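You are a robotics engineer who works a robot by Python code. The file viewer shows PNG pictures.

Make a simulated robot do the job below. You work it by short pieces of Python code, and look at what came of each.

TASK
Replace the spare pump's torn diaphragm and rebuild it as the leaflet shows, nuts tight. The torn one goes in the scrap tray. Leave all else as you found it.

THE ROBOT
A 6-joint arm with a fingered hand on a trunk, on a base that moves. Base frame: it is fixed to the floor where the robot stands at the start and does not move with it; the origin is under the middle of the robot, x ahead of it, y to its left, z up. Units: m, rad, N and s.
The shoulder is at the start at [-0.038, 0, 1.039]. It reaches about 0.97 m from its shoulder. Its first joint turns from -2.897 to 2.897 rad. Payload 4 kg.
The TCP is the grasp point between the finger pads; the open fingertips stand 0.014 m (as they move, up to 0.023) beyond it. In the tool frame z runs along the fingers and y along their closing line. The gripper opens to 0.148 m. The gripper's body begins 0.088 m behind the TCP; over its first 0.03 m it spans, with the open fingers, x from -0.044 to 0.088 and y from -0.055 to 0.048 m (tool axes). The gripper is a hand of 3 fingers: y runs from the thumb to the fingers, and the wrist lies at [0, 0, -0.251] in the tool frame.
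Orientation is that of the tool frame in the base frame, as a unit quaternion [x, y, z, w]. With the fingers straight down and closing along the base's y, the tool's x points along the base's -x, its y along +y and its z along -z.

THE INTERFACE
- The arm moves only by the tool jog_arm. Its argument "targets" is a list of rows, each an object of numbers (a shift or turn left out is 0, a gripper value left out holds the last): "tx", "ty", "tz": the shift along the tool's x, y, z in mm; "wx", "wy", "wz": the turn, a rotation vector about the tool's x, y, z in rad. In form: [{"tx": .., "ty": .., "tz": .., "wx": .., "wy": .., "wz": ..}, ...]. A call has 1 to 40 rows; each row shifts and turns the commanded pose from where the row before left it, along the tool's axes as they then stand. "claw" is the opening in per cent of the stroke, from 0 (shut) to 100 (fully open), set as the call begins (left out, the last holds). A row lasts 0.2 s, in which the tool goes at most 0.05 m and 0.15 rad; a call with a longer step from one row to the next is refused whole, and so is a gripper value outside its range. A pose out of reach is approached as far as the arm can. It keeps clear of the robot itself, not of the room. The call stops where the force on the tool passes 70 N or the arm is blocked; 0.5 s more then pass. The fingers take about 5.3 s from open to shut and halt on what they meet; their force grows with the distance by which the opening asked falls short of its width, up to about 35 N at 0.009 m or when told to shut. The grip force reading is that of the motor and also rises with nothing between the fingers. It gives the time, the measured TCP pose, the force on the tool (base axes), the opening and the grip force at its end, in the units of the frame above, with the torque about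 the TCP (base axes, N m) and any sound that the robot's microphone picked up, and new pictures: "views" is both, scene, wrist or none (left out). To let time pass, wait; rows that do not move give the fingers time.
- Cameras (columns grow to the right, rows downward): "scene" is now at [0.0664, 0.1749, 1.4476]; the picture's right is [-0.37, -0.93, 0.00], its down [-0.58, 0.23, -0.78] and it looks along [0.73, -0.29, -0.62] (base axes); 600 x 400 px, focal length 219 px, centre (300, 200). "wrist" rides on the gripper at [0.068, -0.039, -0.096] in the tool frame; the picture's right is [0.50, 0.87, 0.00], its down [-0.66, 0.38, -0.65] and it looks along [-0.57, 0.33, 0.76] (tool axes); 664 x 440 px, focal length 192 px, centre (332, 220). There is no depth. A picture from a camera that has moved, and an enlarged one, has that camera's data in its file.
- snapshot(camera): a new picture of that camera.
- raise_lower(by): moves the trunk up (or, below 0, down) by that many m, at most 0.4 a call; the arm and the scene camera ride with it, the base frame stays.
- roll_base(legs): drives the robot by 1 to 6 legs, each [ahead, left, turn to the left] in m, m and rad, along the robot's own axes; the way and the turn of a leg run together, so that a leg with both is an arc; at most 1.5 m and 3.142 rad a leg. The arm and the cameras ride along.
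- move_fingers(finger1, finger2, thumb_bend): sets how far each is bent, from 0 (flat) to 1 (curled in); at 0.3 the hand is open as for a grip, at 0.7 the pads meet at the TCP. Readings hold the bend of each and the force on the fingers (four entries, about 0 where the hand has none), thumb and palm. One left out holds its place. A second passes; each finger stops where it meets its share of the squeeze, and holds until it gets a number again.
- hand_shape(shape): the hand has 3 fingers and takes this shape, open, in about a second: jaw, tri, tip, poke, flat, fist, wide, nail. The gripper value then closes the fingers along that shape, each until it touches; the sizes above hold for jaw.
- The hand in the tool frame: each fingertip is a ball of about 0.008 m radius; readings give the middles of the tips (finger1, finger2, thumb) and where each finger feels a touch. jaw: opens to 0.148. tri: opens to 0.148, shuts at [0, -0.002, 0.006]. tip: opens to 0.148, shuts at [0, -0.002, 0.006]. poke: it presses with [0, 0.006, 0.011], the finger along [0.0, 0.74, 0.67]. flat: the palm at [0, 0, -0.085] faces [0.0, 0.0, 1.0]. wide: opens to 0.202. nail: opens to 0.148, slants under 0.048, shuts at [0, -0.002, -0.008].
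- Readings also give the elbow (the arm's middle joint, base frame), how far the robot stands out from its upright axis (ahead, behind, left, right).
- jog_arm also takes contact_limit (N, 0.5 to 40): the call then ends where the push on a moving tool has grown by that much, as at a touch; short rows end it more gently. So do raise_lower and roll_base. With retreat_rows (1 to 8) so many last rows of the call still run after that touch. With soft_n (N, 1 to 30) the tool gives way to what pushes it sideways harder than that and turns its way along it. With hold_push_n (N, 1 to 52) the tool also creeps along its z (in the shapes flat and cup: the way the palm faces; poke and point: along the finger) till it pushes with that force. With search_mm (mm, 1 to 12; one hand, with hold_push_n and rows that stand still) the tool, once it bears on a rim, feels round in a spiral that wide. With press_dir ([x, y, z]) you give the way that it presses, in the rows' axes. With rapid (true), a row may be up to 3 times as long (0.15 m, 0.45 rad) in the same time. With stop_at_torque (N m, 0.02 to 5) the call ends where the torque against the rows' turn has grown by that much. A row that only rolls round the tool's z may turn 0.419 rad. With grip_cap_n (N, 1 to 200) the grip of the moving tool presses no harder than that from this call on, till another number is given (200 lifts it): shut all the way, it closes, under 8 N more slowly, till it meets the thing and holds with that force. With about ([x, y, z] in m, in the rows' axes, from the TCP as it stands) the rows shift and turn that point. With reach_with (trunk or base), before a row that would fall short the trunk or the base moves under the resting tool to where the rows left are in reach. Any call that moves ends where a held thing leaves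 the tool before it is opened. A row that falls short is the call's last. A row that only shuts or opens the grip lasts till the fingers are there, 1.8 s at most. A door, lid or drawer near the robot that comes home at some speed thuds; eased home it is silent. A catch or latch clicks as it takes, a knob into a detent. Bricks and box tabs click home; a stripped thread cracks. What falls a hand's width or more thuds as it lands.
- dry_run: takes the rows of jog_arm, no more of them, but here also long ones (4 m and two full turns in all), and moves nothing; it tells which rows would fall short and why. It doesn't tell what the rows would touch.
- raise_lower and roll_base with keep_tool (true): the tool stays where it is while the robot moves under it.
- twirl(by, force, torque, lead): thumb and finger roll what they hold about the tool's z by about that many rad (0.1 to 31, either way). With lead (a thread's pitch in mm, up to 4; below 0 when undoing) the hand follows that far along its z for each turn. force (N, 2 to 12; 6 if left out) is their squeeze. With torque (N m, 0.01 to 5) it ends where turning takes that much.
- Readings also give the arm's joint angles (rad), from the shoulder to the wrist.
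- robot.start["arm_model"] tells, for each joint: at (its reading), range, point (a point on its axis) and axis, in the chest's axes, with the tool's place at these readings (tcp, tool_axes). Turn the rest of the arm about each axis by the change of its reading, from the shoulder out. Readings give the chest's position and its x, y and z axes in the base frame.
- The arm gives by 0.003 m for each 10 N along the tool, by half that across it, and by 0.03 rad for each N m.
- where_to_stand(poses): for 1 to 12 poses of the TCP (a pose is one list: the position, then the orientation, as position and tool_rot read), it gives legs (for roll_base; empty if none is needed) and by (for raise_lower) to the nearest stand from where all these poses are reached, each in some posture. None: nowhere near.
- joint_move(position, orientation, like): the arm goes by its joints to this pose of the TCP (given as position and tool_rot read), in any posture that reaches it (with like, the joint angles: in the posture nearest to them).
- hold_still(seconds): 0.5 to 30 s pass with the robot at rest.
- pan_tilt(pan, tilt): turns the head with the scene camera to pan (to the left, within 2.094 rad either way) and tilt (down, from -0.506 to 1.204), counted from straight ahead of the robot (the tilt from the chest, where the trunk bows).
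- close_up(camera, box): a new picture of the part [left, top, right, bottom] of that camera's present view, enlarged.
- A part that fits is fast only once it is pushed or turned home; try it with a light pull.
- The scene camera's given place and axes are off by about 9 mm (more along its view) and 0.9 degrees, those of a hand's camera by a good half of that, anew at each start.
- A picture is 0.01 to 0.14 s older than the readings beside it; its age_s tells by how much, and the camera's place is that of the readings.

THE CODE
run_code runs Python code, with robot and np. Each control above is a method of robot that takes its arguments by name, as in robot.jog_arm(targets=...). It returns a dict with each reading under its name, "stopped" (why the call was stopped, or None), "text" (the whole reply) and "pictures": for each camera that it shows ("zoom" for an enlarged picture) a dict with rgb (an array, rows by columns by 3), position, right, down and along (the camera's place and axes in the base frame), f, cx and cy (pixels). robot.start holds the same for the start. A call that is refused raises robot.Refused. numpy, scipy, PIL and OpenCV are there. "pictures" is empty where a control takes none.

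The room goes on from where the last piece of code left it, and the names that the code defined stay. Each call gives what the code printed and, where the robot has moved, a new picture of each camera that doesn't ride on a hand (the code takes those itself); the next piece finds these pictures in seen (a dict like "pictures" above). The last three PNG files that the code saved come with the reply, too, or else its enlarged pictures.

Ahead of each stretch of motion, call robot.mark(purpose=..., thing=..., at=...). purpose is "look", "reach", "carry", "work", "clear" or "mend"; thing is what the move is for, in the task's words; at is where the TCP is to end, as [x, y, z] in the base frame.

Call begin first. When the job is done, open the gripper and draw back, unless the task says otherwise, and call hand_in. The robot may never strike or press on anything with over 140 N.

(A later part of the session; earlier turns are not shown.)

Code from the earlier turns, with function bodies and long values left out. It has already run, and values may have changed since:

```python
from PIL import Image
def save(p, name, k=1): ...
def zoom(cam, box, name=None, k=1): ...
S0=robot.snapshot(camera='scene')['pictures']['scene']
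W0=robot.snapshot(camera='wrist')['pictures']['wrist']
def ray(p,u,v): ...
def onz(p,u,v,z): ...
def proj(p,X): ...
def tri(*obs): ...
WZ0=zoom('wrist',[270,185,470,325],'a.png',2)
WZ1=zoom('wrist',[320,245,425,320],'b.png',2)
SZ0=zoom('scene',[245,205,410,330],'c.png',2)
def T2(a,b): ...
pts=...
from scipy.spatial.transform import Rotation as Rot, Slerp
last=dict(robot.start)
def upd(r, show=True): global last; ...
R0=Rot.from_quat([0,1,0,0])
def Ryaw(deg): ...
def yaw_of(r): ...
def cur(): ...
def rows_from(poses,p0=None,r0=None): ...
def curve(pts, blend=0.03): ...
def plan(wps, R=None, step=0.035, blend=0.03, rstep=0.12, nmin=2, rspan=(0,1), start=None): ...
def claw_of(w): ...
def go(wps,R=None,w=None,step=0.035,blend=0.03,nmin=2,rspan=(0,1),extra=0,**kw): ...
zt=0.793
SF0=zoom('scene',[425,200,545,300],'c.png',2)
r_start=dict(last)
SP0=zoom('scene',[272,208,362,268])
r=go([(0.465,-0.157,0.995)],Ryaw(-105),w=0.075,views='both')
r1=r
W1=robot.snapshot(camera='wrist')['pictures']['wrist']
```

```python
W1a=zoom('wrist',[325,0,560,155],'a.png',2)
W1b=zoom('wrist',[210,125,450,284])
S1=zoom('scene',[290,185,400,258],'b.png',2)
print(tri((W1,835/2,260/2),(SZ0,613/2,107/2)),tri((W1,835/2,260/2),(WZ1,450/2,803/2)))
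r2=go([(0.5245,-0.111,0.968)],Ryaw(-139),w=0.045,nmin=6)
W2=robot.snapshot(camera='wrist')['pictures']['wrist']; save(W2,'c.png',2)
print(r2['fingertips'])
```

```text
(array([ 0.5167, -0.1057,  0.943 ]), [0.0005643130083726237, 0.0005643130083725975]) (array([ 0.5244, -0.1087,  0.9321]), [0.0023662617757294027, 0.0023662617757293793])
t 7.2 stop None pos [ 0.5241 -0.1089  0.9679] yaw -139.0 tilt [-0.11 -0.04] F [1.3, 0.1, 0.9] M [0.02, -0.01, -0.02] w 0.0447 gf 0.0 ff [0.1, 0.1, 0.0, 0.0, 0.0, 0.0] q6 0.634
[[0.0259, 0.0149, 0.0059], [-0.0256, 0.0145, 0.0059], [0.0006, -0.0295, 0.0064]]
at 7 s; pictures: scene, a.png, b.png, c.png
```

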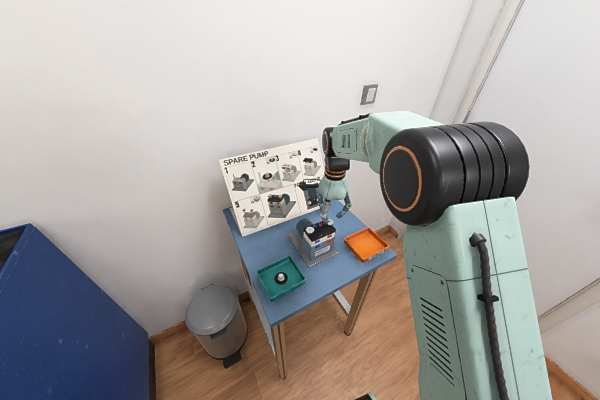

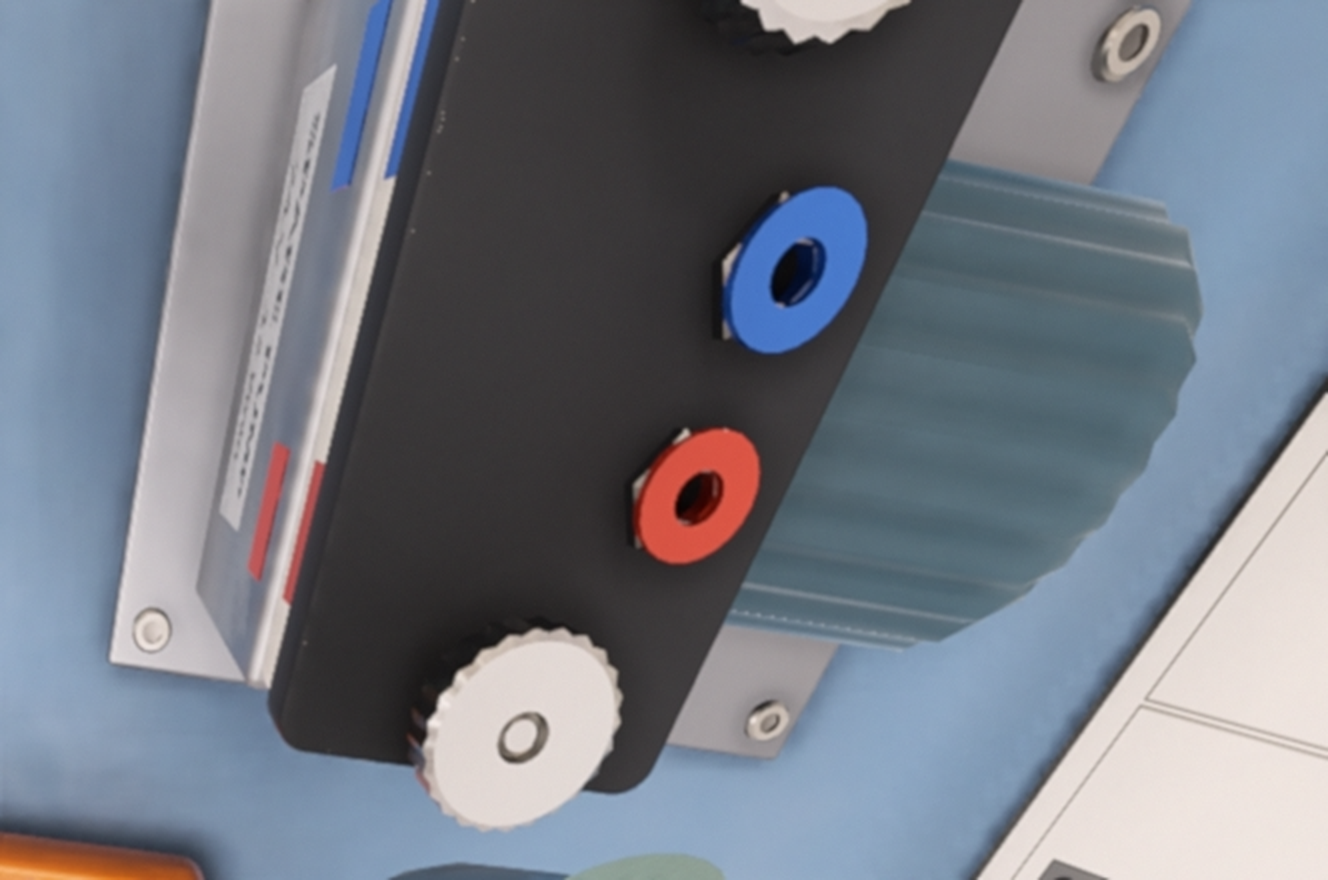

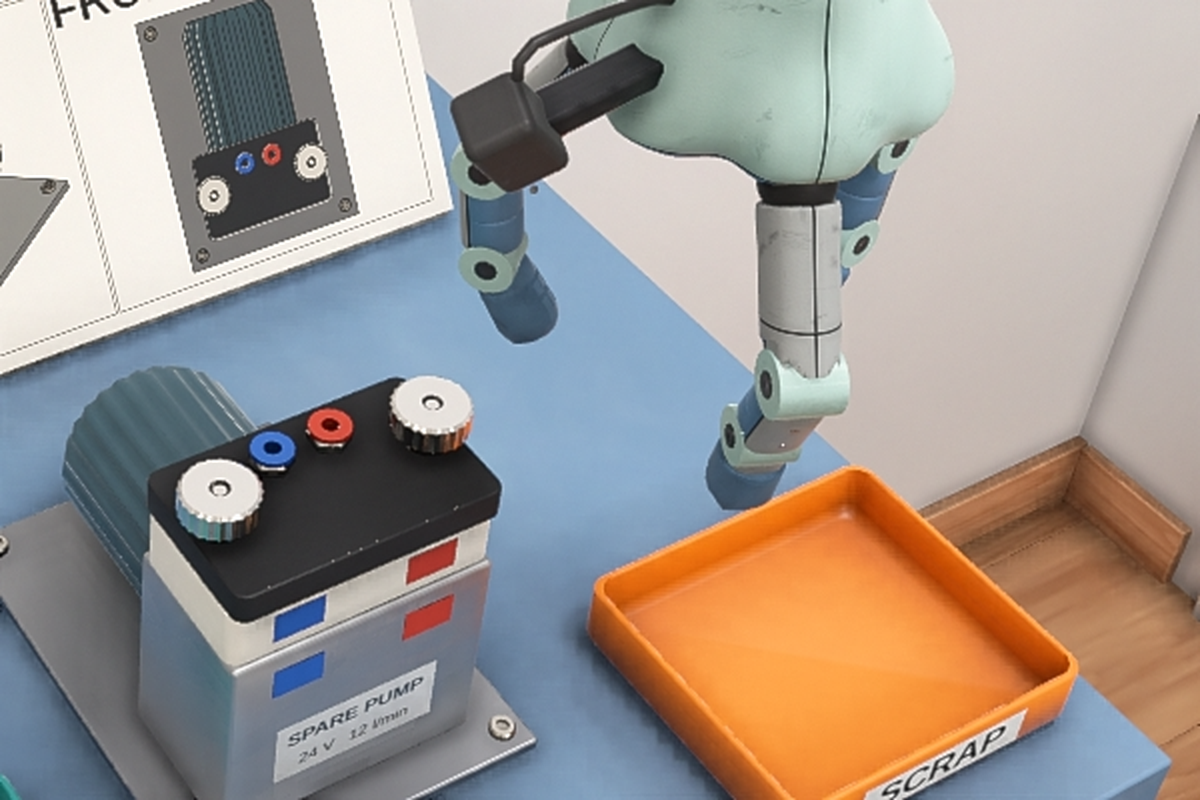

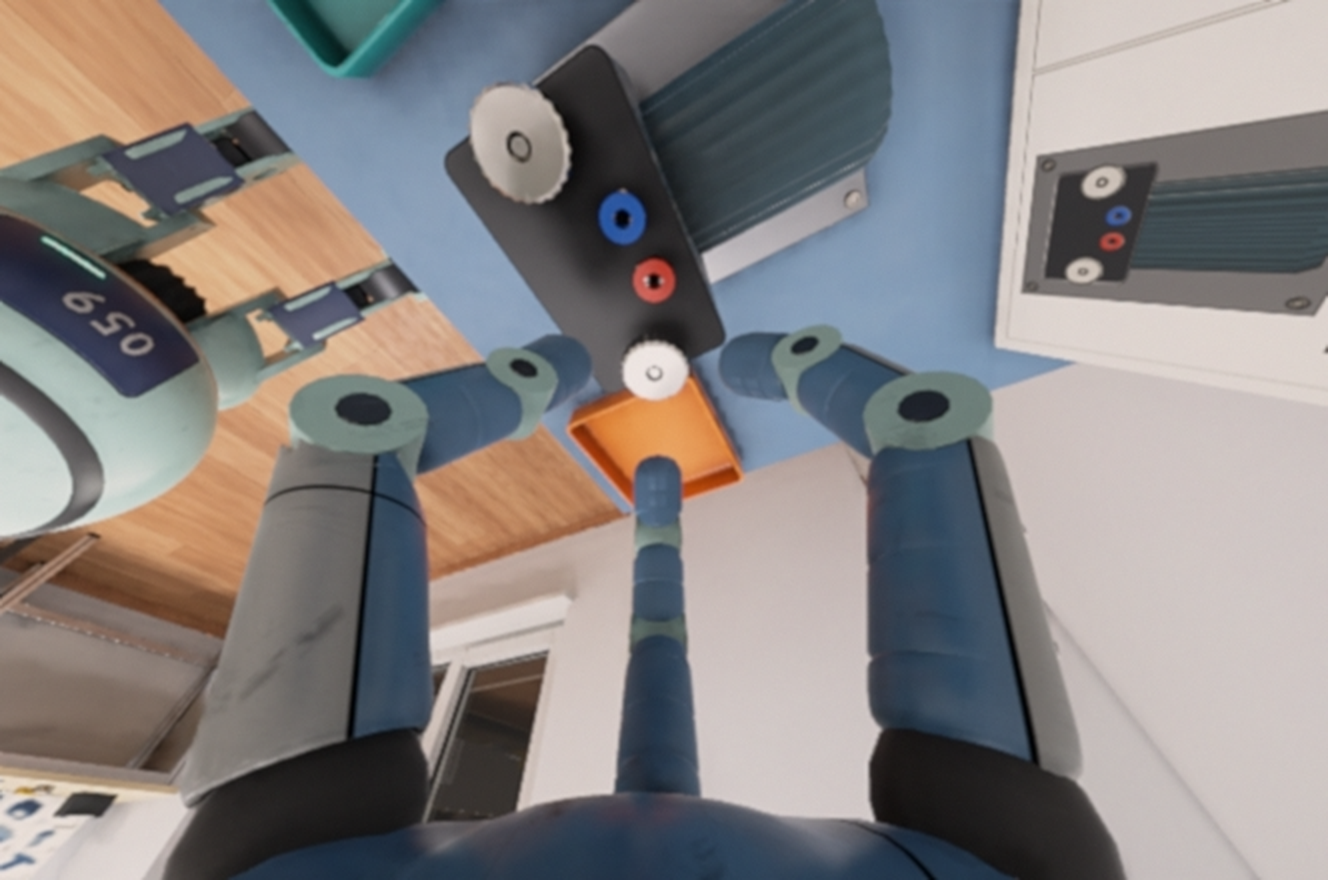

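```python
rr=robot.snapshot(camera='wrist'); print(rr.keys(), rr['text'])
print({k:v for k,v in rr['pictures']['wrist'].items() if k!='rgb'})
W2a=zoom('wrist',[215,10,455,169],'a.png',2)
W2b=zoom('wrist',[240,125,440,257],'b.png',2)
S2=zoom('scene',[280,190,380,257],'c.png',2)
for W,r in ((W0,r_start),(W1,r1),(W2,r2)):
    R=Rot.from_quat(r['tool_rot']); print(R.inv().apply(W['position']-r['position']),R.inv().apply(W['right']),R.inv().apply(W['down']),R.inv().apply(W['along']))
```

```text
dict_keys(['stopped', 'text', 'taken', 'pictures']) taken
{'position': array([ 0.5501, -0.0352,  1.0653]), 'right': array([ 0.9454, -0.3258,  0.    ]), 'down': array([-0.2464, -0.7149,  0.6543]), 'along': array([-0.2131, -0.6186, -0.7562]), 'f': 191.7, 'cx': 332.0, 'cy': 220.0, 'age_s': 0.04}
[ 0.0678 -0.0398 -0.0971] [ 0.4994  0.8663 -0.0033] [-0.6565  0.3759 -0.654 ] [-0.5653  0.3288  0.7564]
[ 0.0688 -0.038  -0.0967] [0.5003 0.8659 0.0005] [-0.6553  0.3789 -0.6535] [-0.5661  0.3266  0.7569]
[ 0.0678 -0.0387 -0.0975] [ 0.5003  0.8658 -0.0015] [-0.656   0.3778 -0.6533] [-0.565   0.3279  0.757 ]
at 7 s; pictures: a.png, b.png, c.png
```

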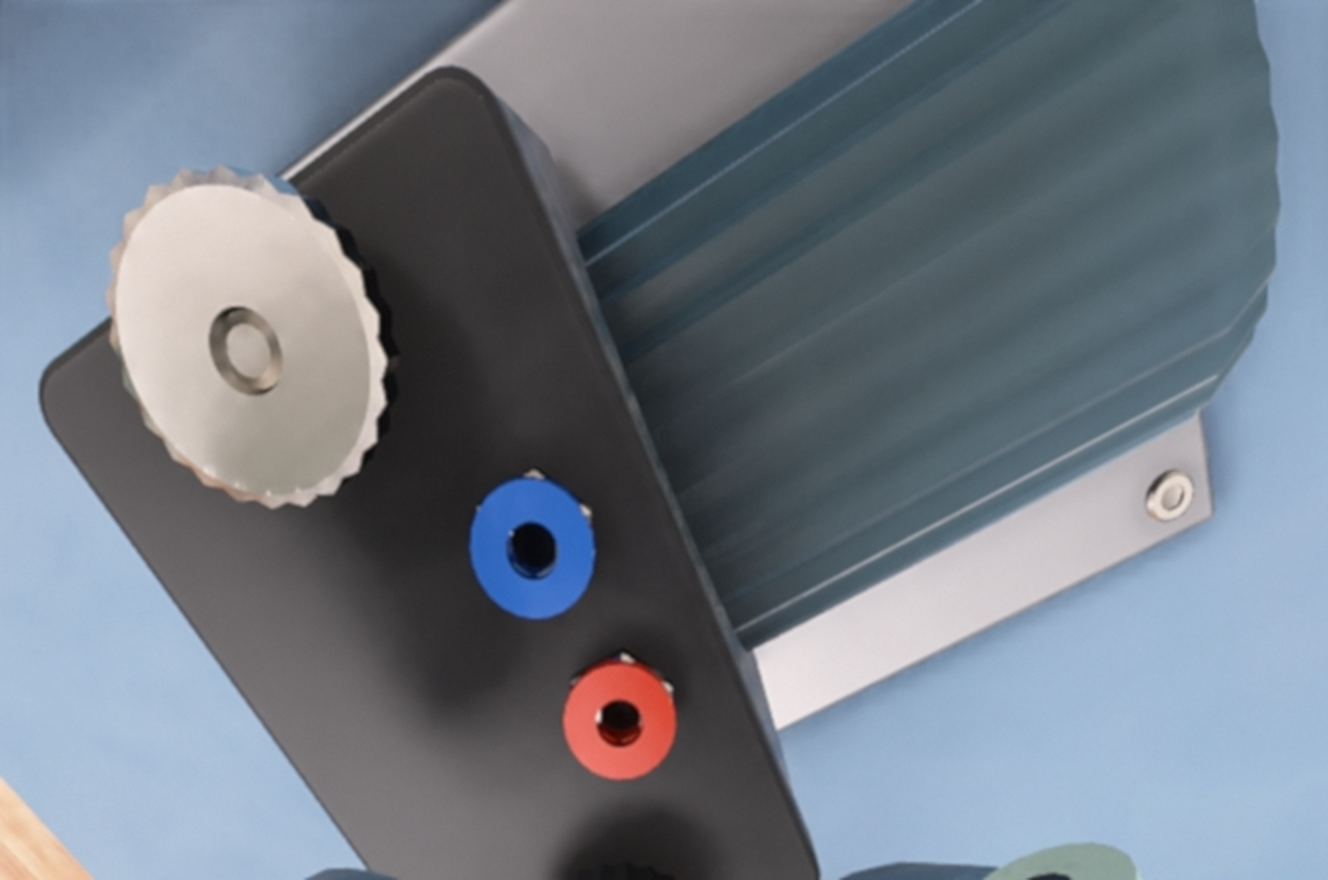

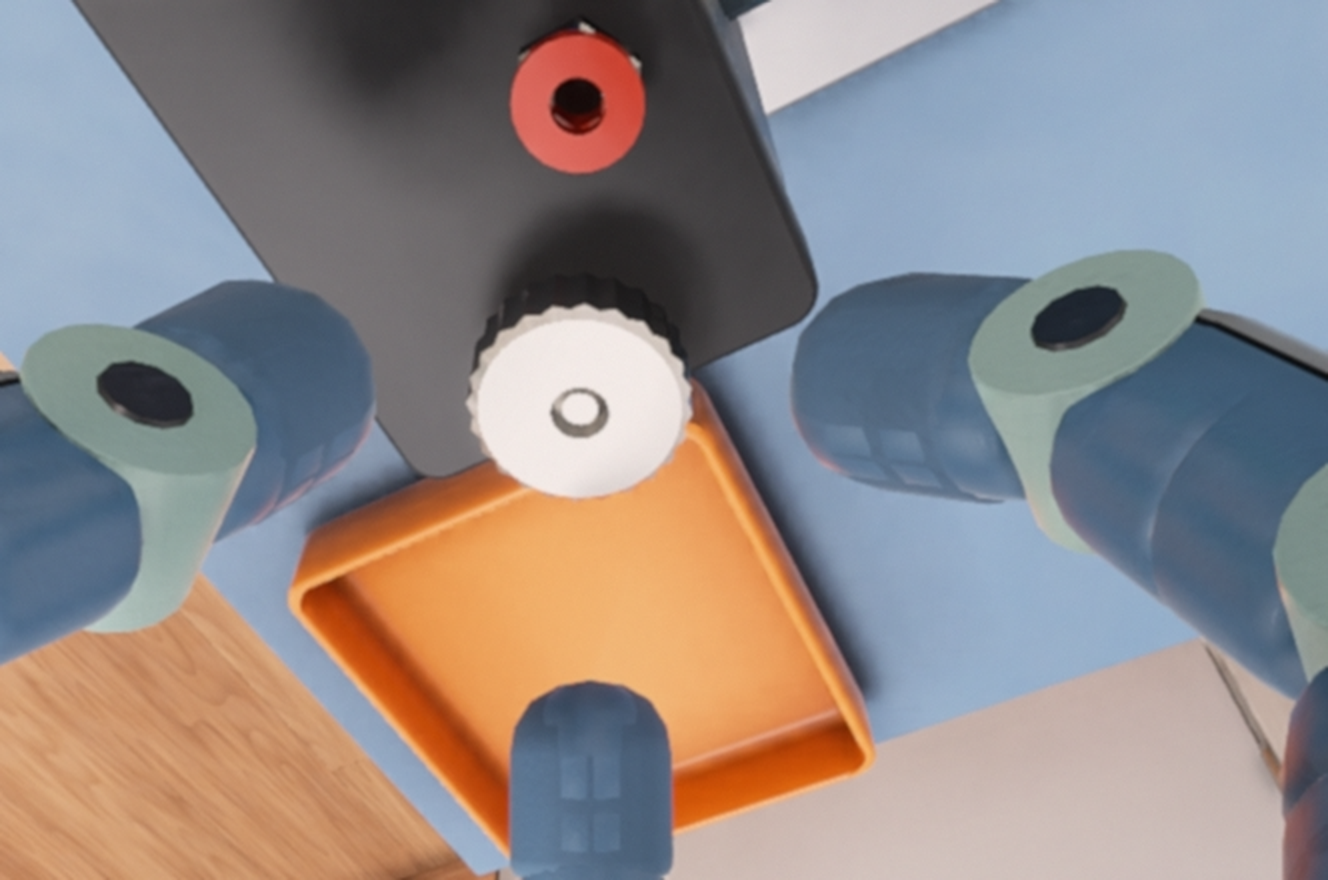

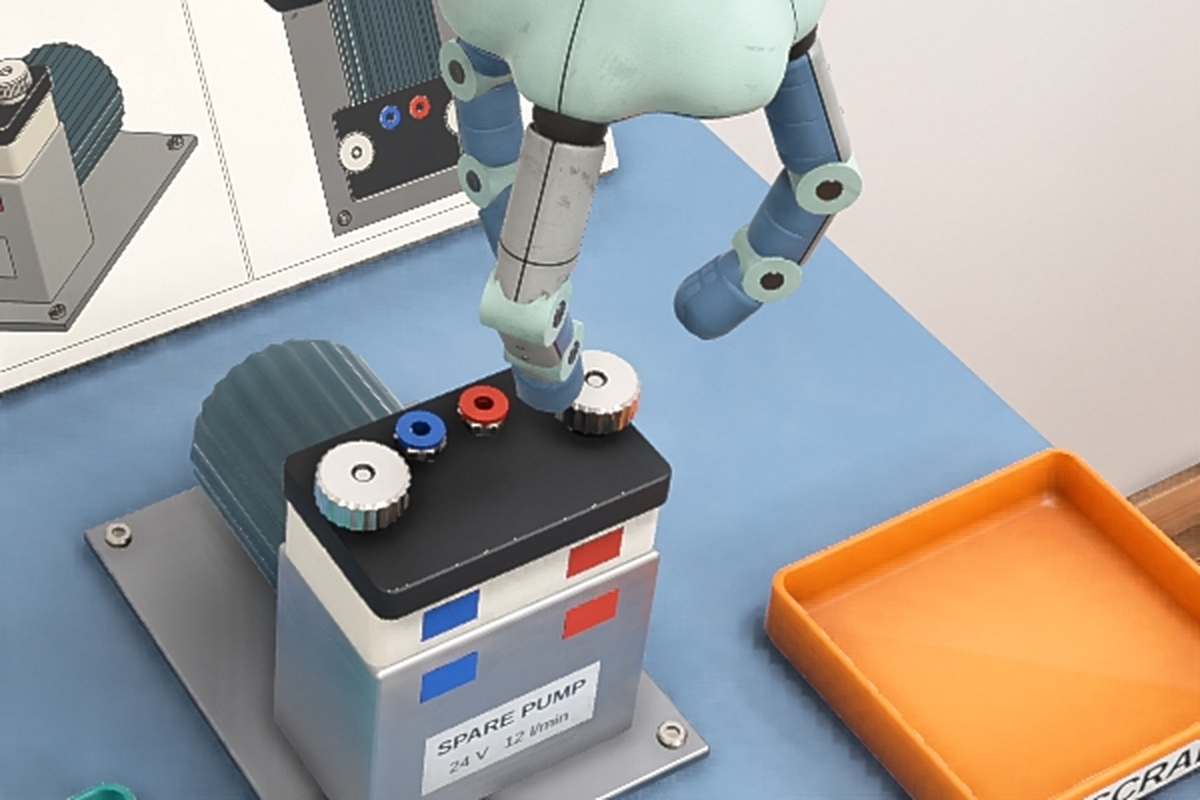

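```python
from scipy.optimize import least_squares
for p in (S0,SZ0,S1,S2,SF0,SP0): p['cam']='s'
for p in (W0,WZ0,WZ1,W1,W1a,W1b,W2,W2a,W2b): p['cam']='w'
OBS={
'nutR':[(SZ0,613,107),(S2,596,378),(S1,433,402),(WZ1,450,803),(W1a,524,737),(W2b,580,413)],
'nutL':[(S2,363,473),(S1,219,488),(WZ1,779,862),(W2a,246,351)],
'portB':[(S2,421,428),(WZ1,623,823),(W1a,798,272),(W2a,532,550)],
'portR':[(S2,484,403),(WZ1,535,807),(W1a,699,498),(W2a,619,723),(W2b,577,106)],
'scFR':[(S2,672,733),(WZ1,397,156),(W1a,152,631)],
'scBR':[(W1a,770,721),(W2a,1172,496)],
'scBL':[(S2,118,532),(W1a,1134,42)],
'scFL':[(SZ0,486,378),(WZ1,816,265)],
'cFR':[(S2,710,752),(WZ1,380,114),(W1a,110,661)],
'cBR':[(W1a,772,757),(W2a,1212,513)],
'tFR':[(SZ0,1046,317),(WZ0,160,110),(W1,549,428),(S1,1171,762)],
'rTL':[(S2,566,610),(WZ1,582,492),(W1a,289,447)],
'rTR':[(S2,619,589),(WZ1,506,475),(W1a,260,580)],
'lfL':[(S2,356,152),(S1,213,195),(WZ0,271,771),(W2,1102,182),(W1,1047,342)],
'lfR':[(S1,311,162),(WZ0,185,756),(W2,1083,271)],
'lfB':[(S2,390,117),(WZ0,236,783),(W2,1118,215)],
'lfRd':[(S2,419,107),(WZ0,212,779),(W2,1112,241)],
'lfC':[(S1,453,211),(WZ0,91,651),(W2,996,346)],
'dia':[(SZ0,302,451),(WZ1,1206,402)],
}
def corr(p,e):
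    B=np.stack([p['right'],p['down'],p['along']],1); U,_,Vt=np.linalg.svd(B); B=U@Vt
    B2=B@Rot.from_rotvec(e[3:6]).as_matrix()
    q=dict(p); q['position']=p['position']+B@e[:3]; q['right'],q['down'],q['along']=B2.T
    return q
def bundle(OBS,extra=None,verbose=True):
    names=list(OBS)
    X0=np.array([tri(*[(p,u/2,v/2) for p,u,v in OBS[n]])[0] for n in names])
    def res(x,detail=False):
        E={'s':x[:6],'w':x[6:12]}; out=[]; cache={}
        for i,n in enumerate(names):
            X=x[12+3*i:15+3*i]; d=[]
            for p,u,v in OBS[n]:
                if id(p) not in cache: cache[id(p)]=corr(p,E[p['cam']])
                q=cache[id(p)]; dist=(X-q['position'])@q['along']
                sig=np.hypot(0.6,0.0002*q['f']/dist)
                e=proj(q,X)-np.array([u,v])/2; out+=list(e/sig); d.append(np.round(e,1).tolist())
            if detail: print(n,X,d)
        out+=list(x[:3]/0.007)+list(x[3:6]/0.012)+list(x[6:9]/0.004)+list(x[9:12]/0.007)
        if extra: out+=list(extra(E,{n:x[12+3*i:15+3*i] for i,n in enumerate(names)}))
        return np.array(out)
    s=least_squares(res,np.r_[np.zeros(12),X0.ravel()],x_scale=0.001,loss='soft_l1',f_scale=2)
    cov=np.linalg.inv(s.jac.T@s.jac); sd=np.sqrt(np.diag(cov))
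    if verbose: res(s.x,True)
    print('cost',s.cost,'scene',s.x[:6],sd[:6],'wrist',s.x[6:12],sd[6:12],'sd pt0',sd[12:15])
    return {'s':s.x[:6],'w':s.x[6:12]},{n:s.x[12+3*i:15+3*i] for i,n in enumerate(names)}
E,PT=bundle(OBS)
```

```text
nutR [ 0.5213 -0.1102  0.9369] [[0.4, -0.1], [-0.1, 0.1], [-0.1, -0.1], [0.1, 0.4], [-0.5, 0.6], [-0.1, -1.0]]
nutL [ 0.5106 -0.0345  0.9368] [[-0.2, -0.3], [0.3, -0.1], [0.7, -0.3], [0.5, 0.0]]
portB [ 0.5284 -0.0601  0.9278] [[-0.1, 0.1], [-0.1, -0.1], [0.1, -0.5], [0.3, 0.6]]
portR [ 0.5312 -0.081   0.9278] [[0.1, -0.0], [-0.3, 0.2], [-0.2, -0.3], [0.1, 0.0], [-0.0, -0.1]]
scFR [ 0.4881 -0.1333  0.8085] [[0.1, 0.2], [-0.1, 0.2], [0.0, -0.1]]
scBR [ 0.6394 -0.112   0.8085] [[0.0, 0.2], [-0.1, -0.1]]
scBL [ 0.6238 -0.0009  0.8089] [[0.2, 0.3], [0.2, 0.1]]
scFL [ 0.4719 -0.0221  0.8094] [[-0.0, -0.5], [0.2, -0.2]]
cFR [ 0.4808 -0.1425  0.8049] [[-0.4, -0.7], [-0.2, -0.2], [-0.6, -0.3]]
cBR [ 0.6493 -0.1196  0.8032] [[0.0, 0.1], [-0.1, -0.1]]
tFR [ 0.4031 -0.3418  0.799 ] [[0.5, 0.5], [-0.1, 0.3], [0.4, -0.4], [0.0, -0.1]]
rTL [ 0.4901 -0.0912  0.8798] [[0.1, 0.6], [0.0, 0.3], [0.3, 0.2]]
rTR [ 0.4926 -0.1092  0.8795] [[-0.3, -0.2], [-0.1, -0.1], [-0.3, -0.0]]
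lfL [ 0.743  -0.1343  0.8408] [[-0.0, 0.2], [0.2, 0.2], [0.1, -0.2], [0.1, 0.1], [0.6, 0.4]]
lfR [ 0.7493 -0.1804  0.8408] [[0.0, -0.1], [0.1, -0.2], [0.1, 0.1]]
lfB [ 0.7499 -0.1504  0.8479] [[-0.2, -0.0], [0.2, -0.2], [0.1, 0.4]]
lfRd [ 0.7517 -0.1632  0.8479] [[0.1, -0.1], [0.2, -0.2], [0.1, 0.0]]
lfC [ 0.7378 -0.2435  0.8055] [[-0.2, -0.1], [-0.4, 0.3], [-0.8, -0.3]]
dia [0.4549 0.0856 0.8231] [[0.0, 0.3], [-0.1, 0.2]]
cost 11.733929721783579 scene [-0.0011 -0.0033 -0.0055 -0.0061 -0.0005 -0.0155] [0.002  0.0032 0.003  0.0014 0.0028 0.0028] wrist [-0.0005  0.0014  0.0043 -0.0044  0.0081 -0.0003] [0.0007 0.0025 0.0029 0.0009 0.0016 0.0024] sd pt0 [0.0006 0.0004 0.0039]
at 7 s; pictures: none, as the robot has not moved
```

```python
from PIL import ImageDraw
def C(p): return corr(p,E[p['cam']])
CAMT=np.array([0.068,-0.0393,-0.0968])
CAMR=None
def tool_from_cam(W):
    B=np.stack([W['right'],W['down'],W['along']],1); U,_,Vt=np.linalg.svd(B); B=U@Vt
    a=np.radians(40.8); er=np.array([np.cos(np.radians(-30)),np.sin(np.radians(-30)),0]); ez=np.array([0,0,1.])
    rt=np.array([0.5,np.sqrt(3)/2,0]); al=-er*np.sin(a)+ez*np.cos(a); dn=np.cross(al,rt)
    Rm=B@np.stack([rt,dn,al],1).T
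    return W['position']-Rm@CAMT, Rot.from_matrix(Rm)
def tips_world(r):
    return np.array(r['position'])+Rot.from_quat(r['tool_rot']).apply(np.array(r['fingertips']))
def ball(q,X,rad):
    d=X-q['position']; d/=np.linalg.norm(d); a=np.cross(d,[0.3,0.5,0.8]); a/=np.linalg.norm(a); b=np.cross(d,a)
    return [X+rad*(a*np.cos(t)+b*np.sin(t)) for t in np.linspace(0,2*np.pi,40)]
def circ(X,rad): return [np.array(X)+rad*np.array([np.cos(t),np.sin(t),0]) for t in np.linspace(0,2*np.pi,48)]
def overlay(p,name,curves=(),balls=(),k=2):
    q=C(p); im=Image.fromarray(p['rgb']); im=im.resize((im.width*k,im.height*k),Image.LANCZOS); d=ImageDraw.Draw(im)
    for X in balls: d.line([tuple(x) for x in proj(q,np.array(ball(q,X,0.008)))*k],fill=(255,255,0))
    for c in curves: d.line([tuple(x) for x in proj(q,np.array(c))*k],fill=(0,255,0))
    im.save(name)
for W,r in ((W0,r_start),(W1,r1),(W2,r2)):
    p,R=tool_from_cam(W); print(p,r['position'],np.degrees((R*R0.inv()).as_euler('ZYX')))
overlay(W2b,'a.png',[circ(PT['nutR'],0.013),circ(PT['portR'],0.007)],tips_world(r2))
overlay(S2,'b.png',[circ(PT['nutR'],0.013),circ(PT['portR'],0.007)],tips_world(r2))
overlay(SF0,'c.png',[],tips_world(r_start))
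```

```text
[ 0.2172 -0.3493  1.0359] [0.2171, -0.3491, 1.0355] [-0.0382  0.0586  0.0734]
[ 0.4667 -0.1571  0.9951] [0.4653, -0.1575, 0.9952] [-104.9392   -0.0416   -0.1814]
[ 0.5245 -0.1096  0.9686] [0.5241, -0.1089, 0.9679] [-139.0141   -0.0577    0.0359]
at 7 s; pictures: a.png, b.png, c.png
```

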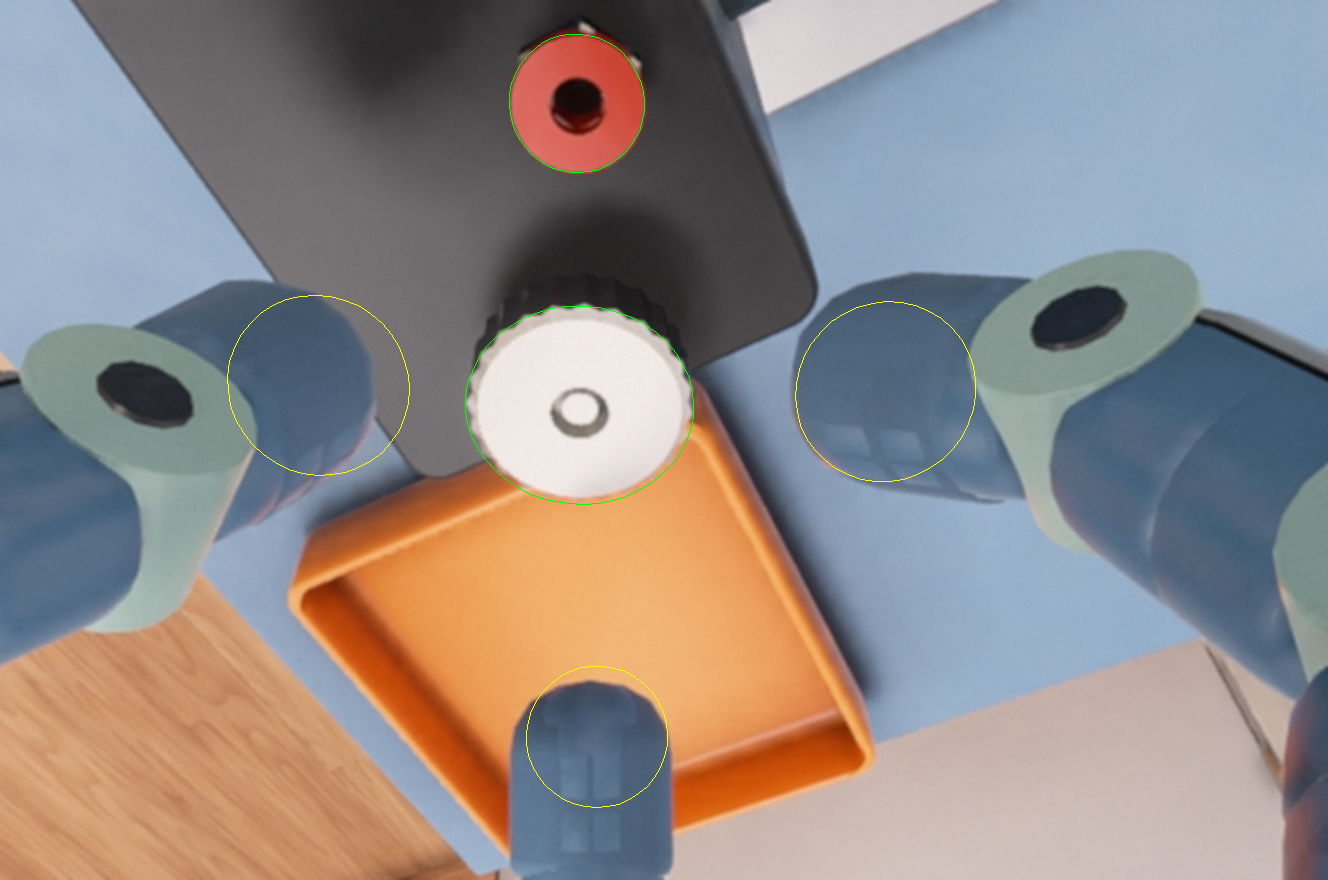

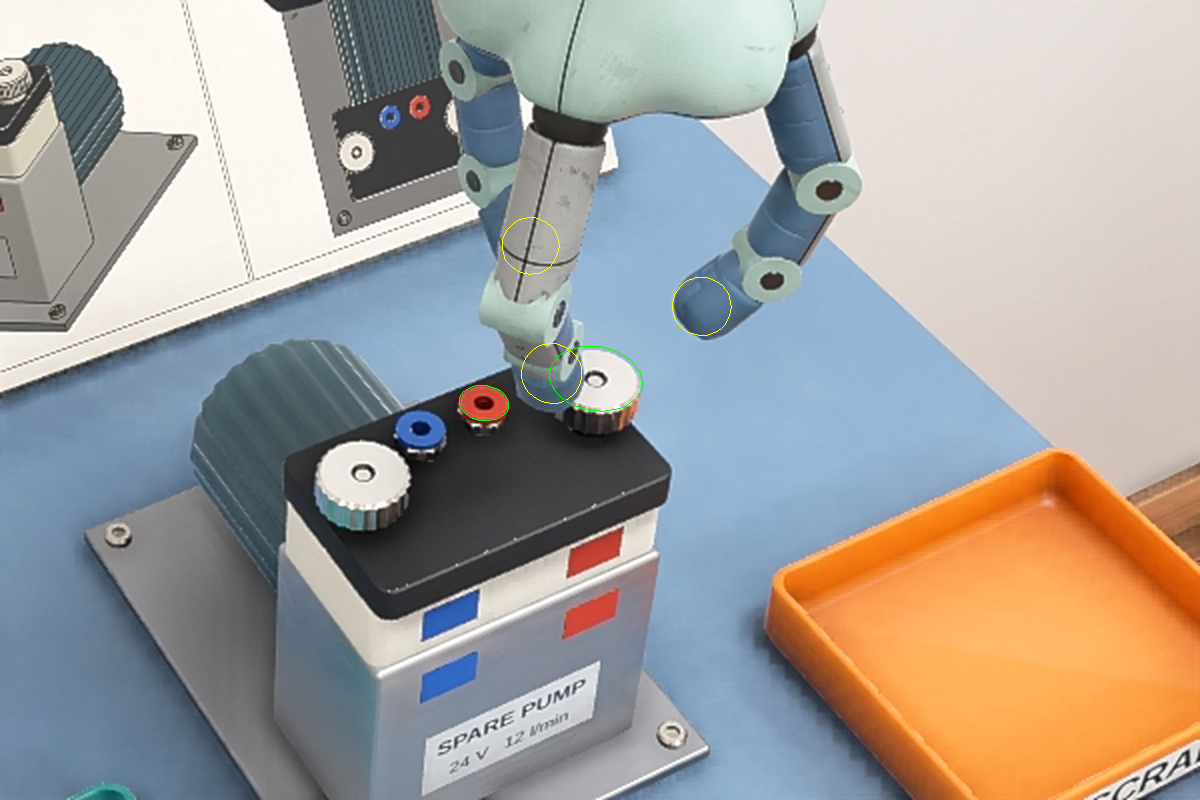

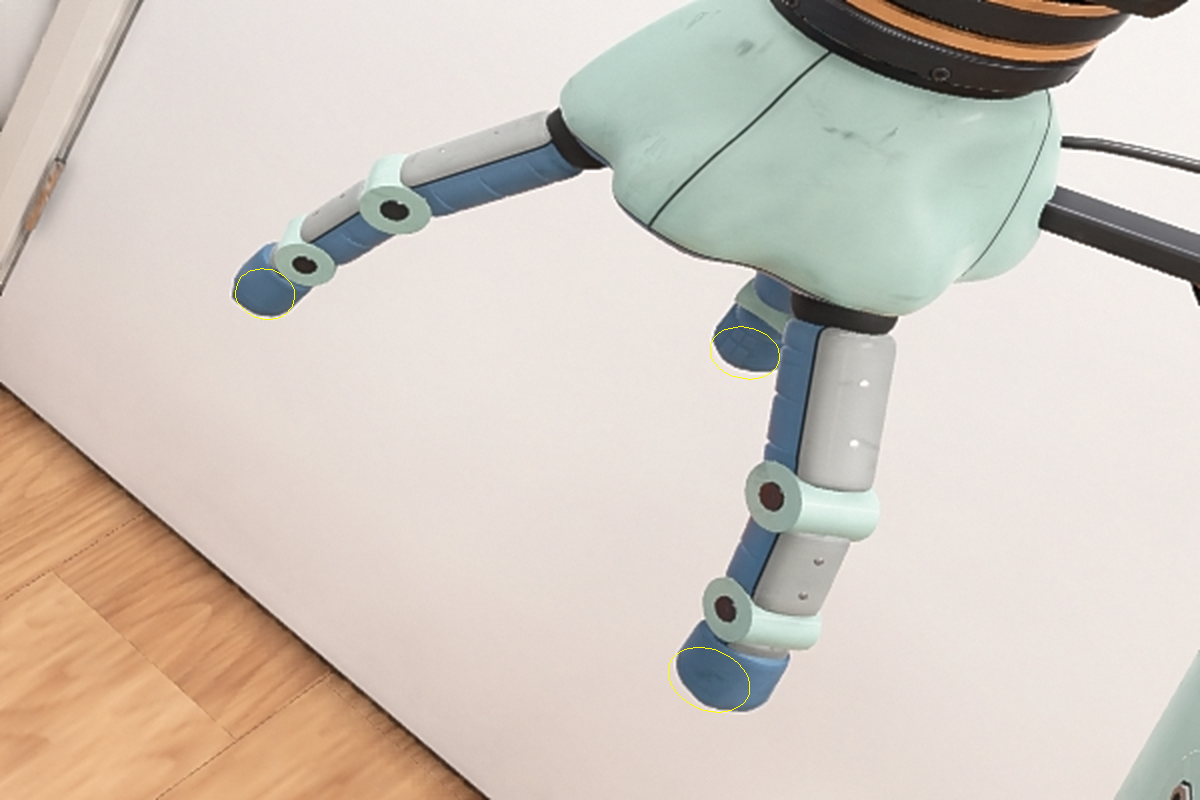

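```python
PC=(PT['nutR']+PT['nutL'])/2; d=PT['nutL']-PT['nutR']; TH=np.degrees(np.arctan2(-d[0],d[1])); print(PC,TH,np.linalg.norm(d))
ex=np.array([np.cos(np.radians(TH)),np.sin(np.radians(TH)),0]); ey=np.array([-ex[1],ex[0],0]); ez=np.array([0,0,1.])
def PF(a,b,z): return np.array([PC[0],PC[1],0])+a*ex+b*ey+z*ez
def toP(X): d=np.array(X)-[PC[0],PC[1],0]; return np.array([d@ex,d@ey,d[2]])
for n in PT: print(n,toP(PT[n]))
def onplane(p,u,v,X0,n):
    o,d=ray(C(p),u/2,v/2); return o+d*((X0-o)@n)/(d@n)
a=toP(PT['rTL'])[0]
for n,(u,v) in dict(bodytop=(640,540),platetop=(650,638),headtop=(650,692),bodybot=(600,229)).items(): print(n,toP(onplane(WZ1,u,v,PF(a,0,0),ex)))
def rrect(a,b,z,r=0.005,c=(0,0)):
    out=[]
    for (sa,sb,t0) in ((1,1,0),(-1,1,90),(-1,-1,180),(1,-1,270)):
        for t in np.radians(np.linspace(t0,t0+90,6)): out.append(PF(c[0]+sa*(a-r)+r*np.cos(t),c[1]+sb*(b-r)+r*np.sin(t),z))
    return out+[out[0]]
for z in (0.918,0.920,0.922):
    print(z,[toP(onplane(W2a,u,v,[0,0,z],ez))[:2] for u,v in ((200,635),(690,560),(360,135))],[toP(onplane(W1a,u,v,[0,0,z],ez))[:2] for u,v in ((413,231),(850,350),(360,756))])
cv=[rrect(0.028,0.049,0.920),rrect(0.028,0.049,0.908),rrect(0.027,0.048,0.886),circ(PT['nutR']-[0,0,0.001],0.013),circ(PT['nutR']-[0,0,0.011],0.013),circ(PT['nutR']-[0,0,0.017],0.007),circ(PT['nutL']-[0,0,0.001],0.013),circ(PT['nutL']-[0,0,0.011],0.013)]
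overlay(WZ1,'a.png',cv); overlay(SP0,'b.png',cv); overlay(W1a,'c.png',cv)
```

```text
[ 0.5159 -0.0724  0.9368] 7.996624298722196 0.07644955574912415
nutR [-0.     -0.0382  0.9369]
nutL [-0.      0.0382  0.9368]
portB [0.014  0.0104 0.9278]
portR [ 0.014  -0.0106  0.9278]
scFR [-0.036  -0.0564  0.8085]
scBR [ 0.1167 -0.0564  0.8085]
scBL [0.1167 0.0558 0.8089]
scFL [-0.0367  0.0559  0.8094]
cFR [-0.0446 -0.0646  0.8049]
cBR [ 0.1255 -0.0653  0.8032]
tFR [-0.1492 -0.2511  0.799 ]
rTL [-0.0283 -0.015   0.8798]
rTR [-0.0282 -0.0332  0.8795]
lfL [ 0.2162 -0.0929  0.8408]
lfR [ 0.2161 -0.1394  0.8408]
lfB [ 0.2208 -0.1098  0.8479]
lfRd [ 0.2208 -0.1227  0.8479]
lfC [ 0.1959 -0.2003  0.8055]
dia [-0.0385  0.165   0.8231]
bodytop [-0.0283 -0.0024  0.888 ]
platetop [-0.0283 -0.004   0.9097]
headtop [-0.0283 -0.0062  0.9213]
bodybot [-0.0283  0.0012  0.808 ]
0.918 [array([-0.0299,  0.02  ]), array([ 0.0289, -0.0003]), array([0.0158, 0.0478])] [array([-0.0273,  0.0087]), array([0.0296, 0.0054]), array([-0.0148, -0.0481])]
0.92 [array([-0.029 ,  0.0201]), array([0.029 , 0.0001]), array([0.016 , 0.0476])] [array([-0.0278,  0.0086]), array([0.0285, 0.0053]), array([-0.0154, -0.0476])]
0.922 [array([-0.0281,  0.0202]), array([0.0292, 0.0005]), array([0.0163, 0.0473])] [array([-0.0283,  0.0085]), array([0.0273, 0.0052]), array([-0.016 , -0.0471])]
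at 7 s; pictures: a.png, b.png, c.png
```

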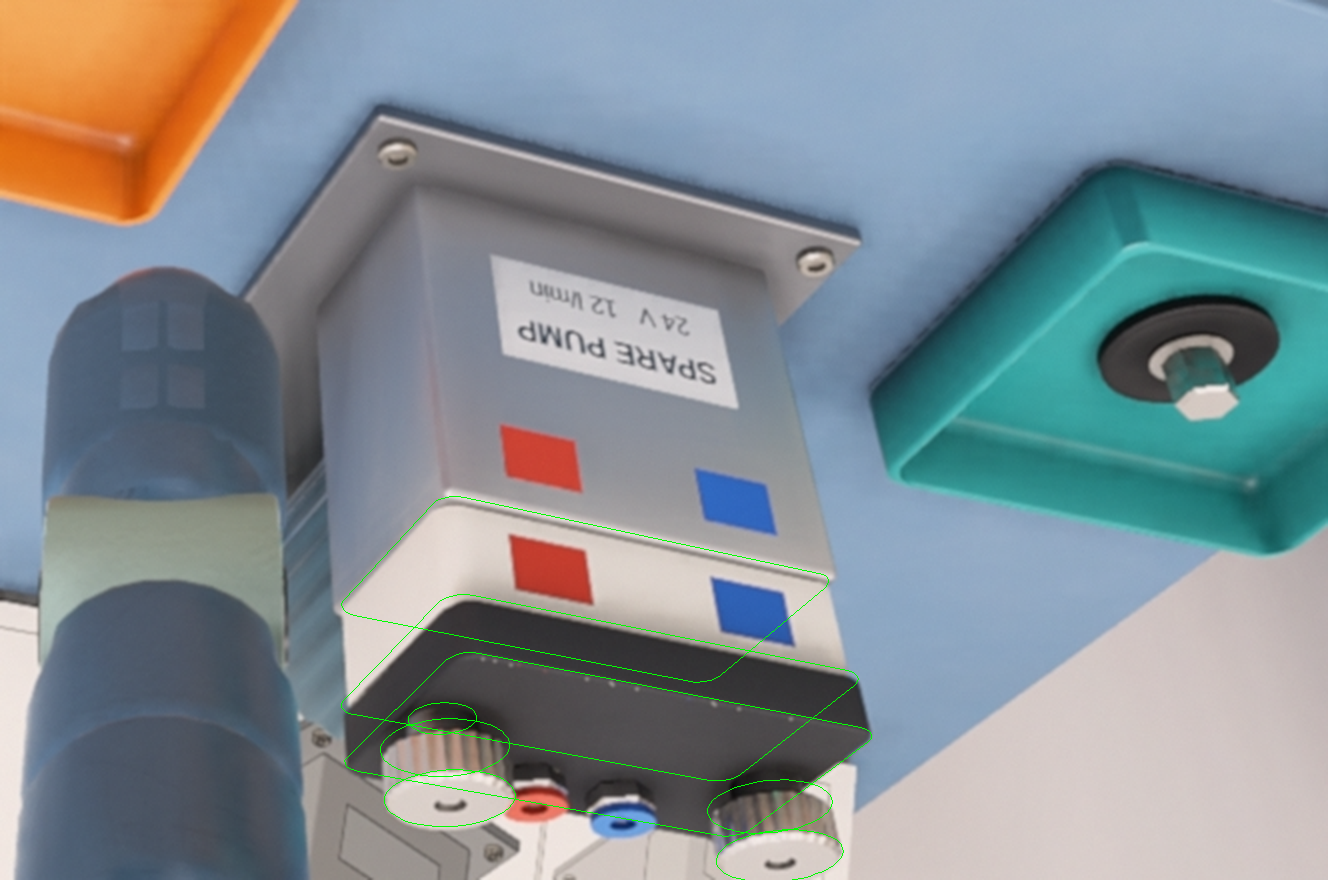

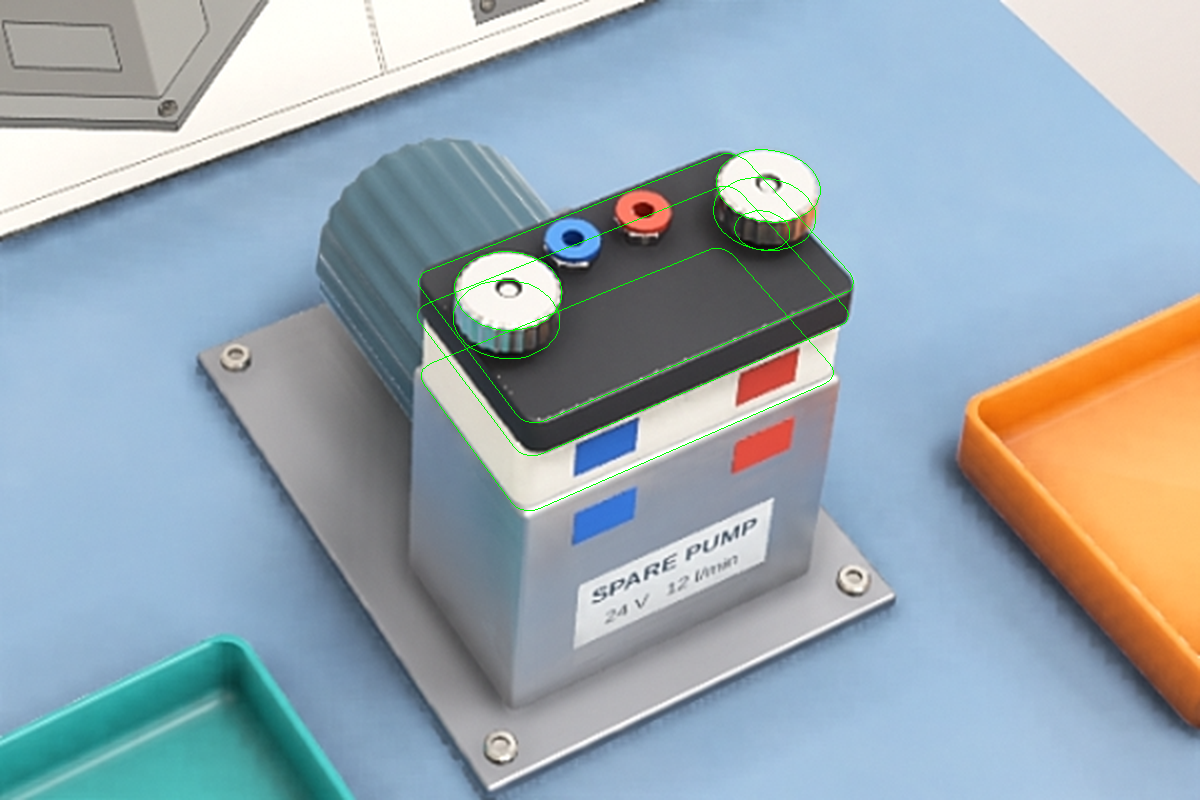

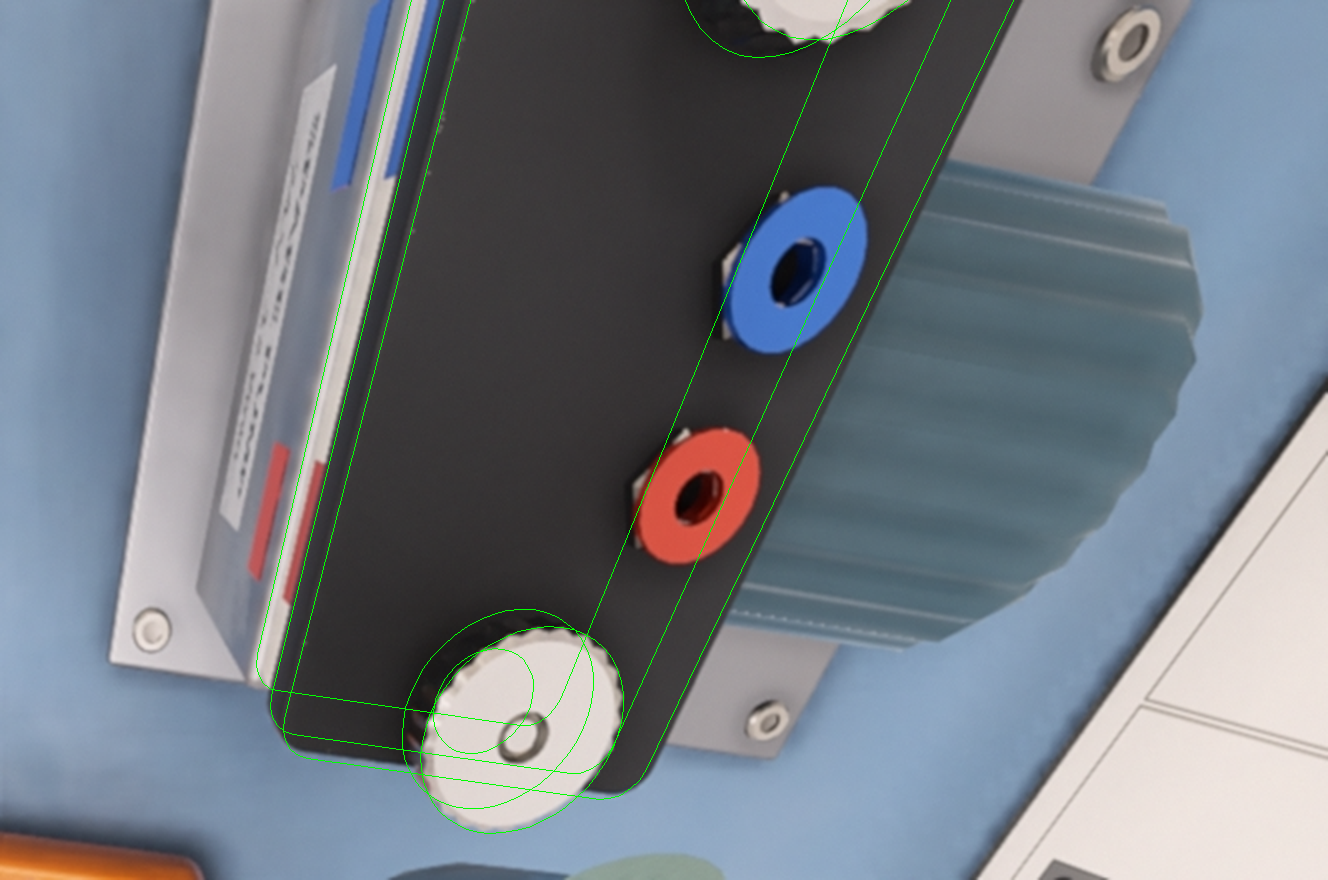

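```python
def snapw():
    p=robot.snapshot(camera='wrist')['pictures']['wrist']; p['cam']='w'; return p
def zoom(cam, box, name=None, k=2):
    p=robot.close_up(camera=cam, box=[int(round(b)) for b in box])['pictures']['zoom']; p['cam']=cam[0]
    if name: save(p,name,k)
    return p
def cur(): return tool_from_cam(snapw())
def state():
    p,R=cur(); print('cam-tcp',p,np.degrees((R*R0.inv()).as_euler('ZYX'))); return p,R
NR=PF(0,-0.038,0); NL=PF(0,0.038,0)
robot.mark(purpose='reach',thing='right nut',at=[float(NR[0]),float(NR[1]),0.939])
r=go([NR+[0,0,0.955],NR+[0,0,0.939]],Ryaw(-167),w=0.036,blend=0.01,contact_limit=6)
state(); print(r['text'])
W3b=zoom('wrist',[240,135,440,267],'a.png'); S3=zoom('scene',[280,190,380,257],'b.png')
overlay(W3b,'a.png',[circ(NR+[0,0,0.936],0.013)],tips_world(r))
```

```text
t 8.9 stop None pos [ 0.5211 -0.1105  0.9385] yaw -166.9 tilt [-0.01  0.11] F [0.4, -0.2, 0.0] M [-0.01, 0.02, -0.04] w 0.0363 gf 0.1 ff [0.1, 0.1, 0.0, 0.0, 0.1, 0.0] q6 1.114
cam-tcp [ 0.5212 -0.1103  0.9382] [-166.7415   -0.1608   -0.1304]
t: 8.9
position: [0.5211, -0.1105, 0.9385]
tool_rot: [0.993, 0.114, 0.0, -0.001]
force: [0.4, -0.2, 0.0]
moment: [-0.01, 0.02, -0.04]
grip_width: 0.0363
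grip_force: 0.1
shape: tip
bend: [0.61, 0.61, 0.6]
finger forces: [0.1, 0.1, 0.0, 0.0, 0.1, 0.0]
fingertips: [[0.0223, 0.0114, 0.0053], [-0.0216, 0.012, 0.0051], [-0.0008, -0.0263, 0.0063]]
joint angles: [0.209, 0.442, 0.0, 1.45, 0.044, 1.073, 1.114]
elbow: [0.2093, -0.0401, 1.321]
joints allow a turn about the tool's z of: [1.745, -4.014]
trunk travel left (down, up): [-0.19, 0.127]
robot x, y, heading: [0.0001, -0.0033, 0.001]
stands out: [0.605, 0.311, 0.359, 0.26]
chest position: [-0.0679, -0.0009, 1.0441]
chest axes: [[0.9832, 0.0, -0.1826], [0.0, 1.0, 0.0], [0.1826, 0.0, 0.9832]]
head pan, tilt: [-0.374, 0.67]
at 9 s; pictures: scene, b.png, a.png
```

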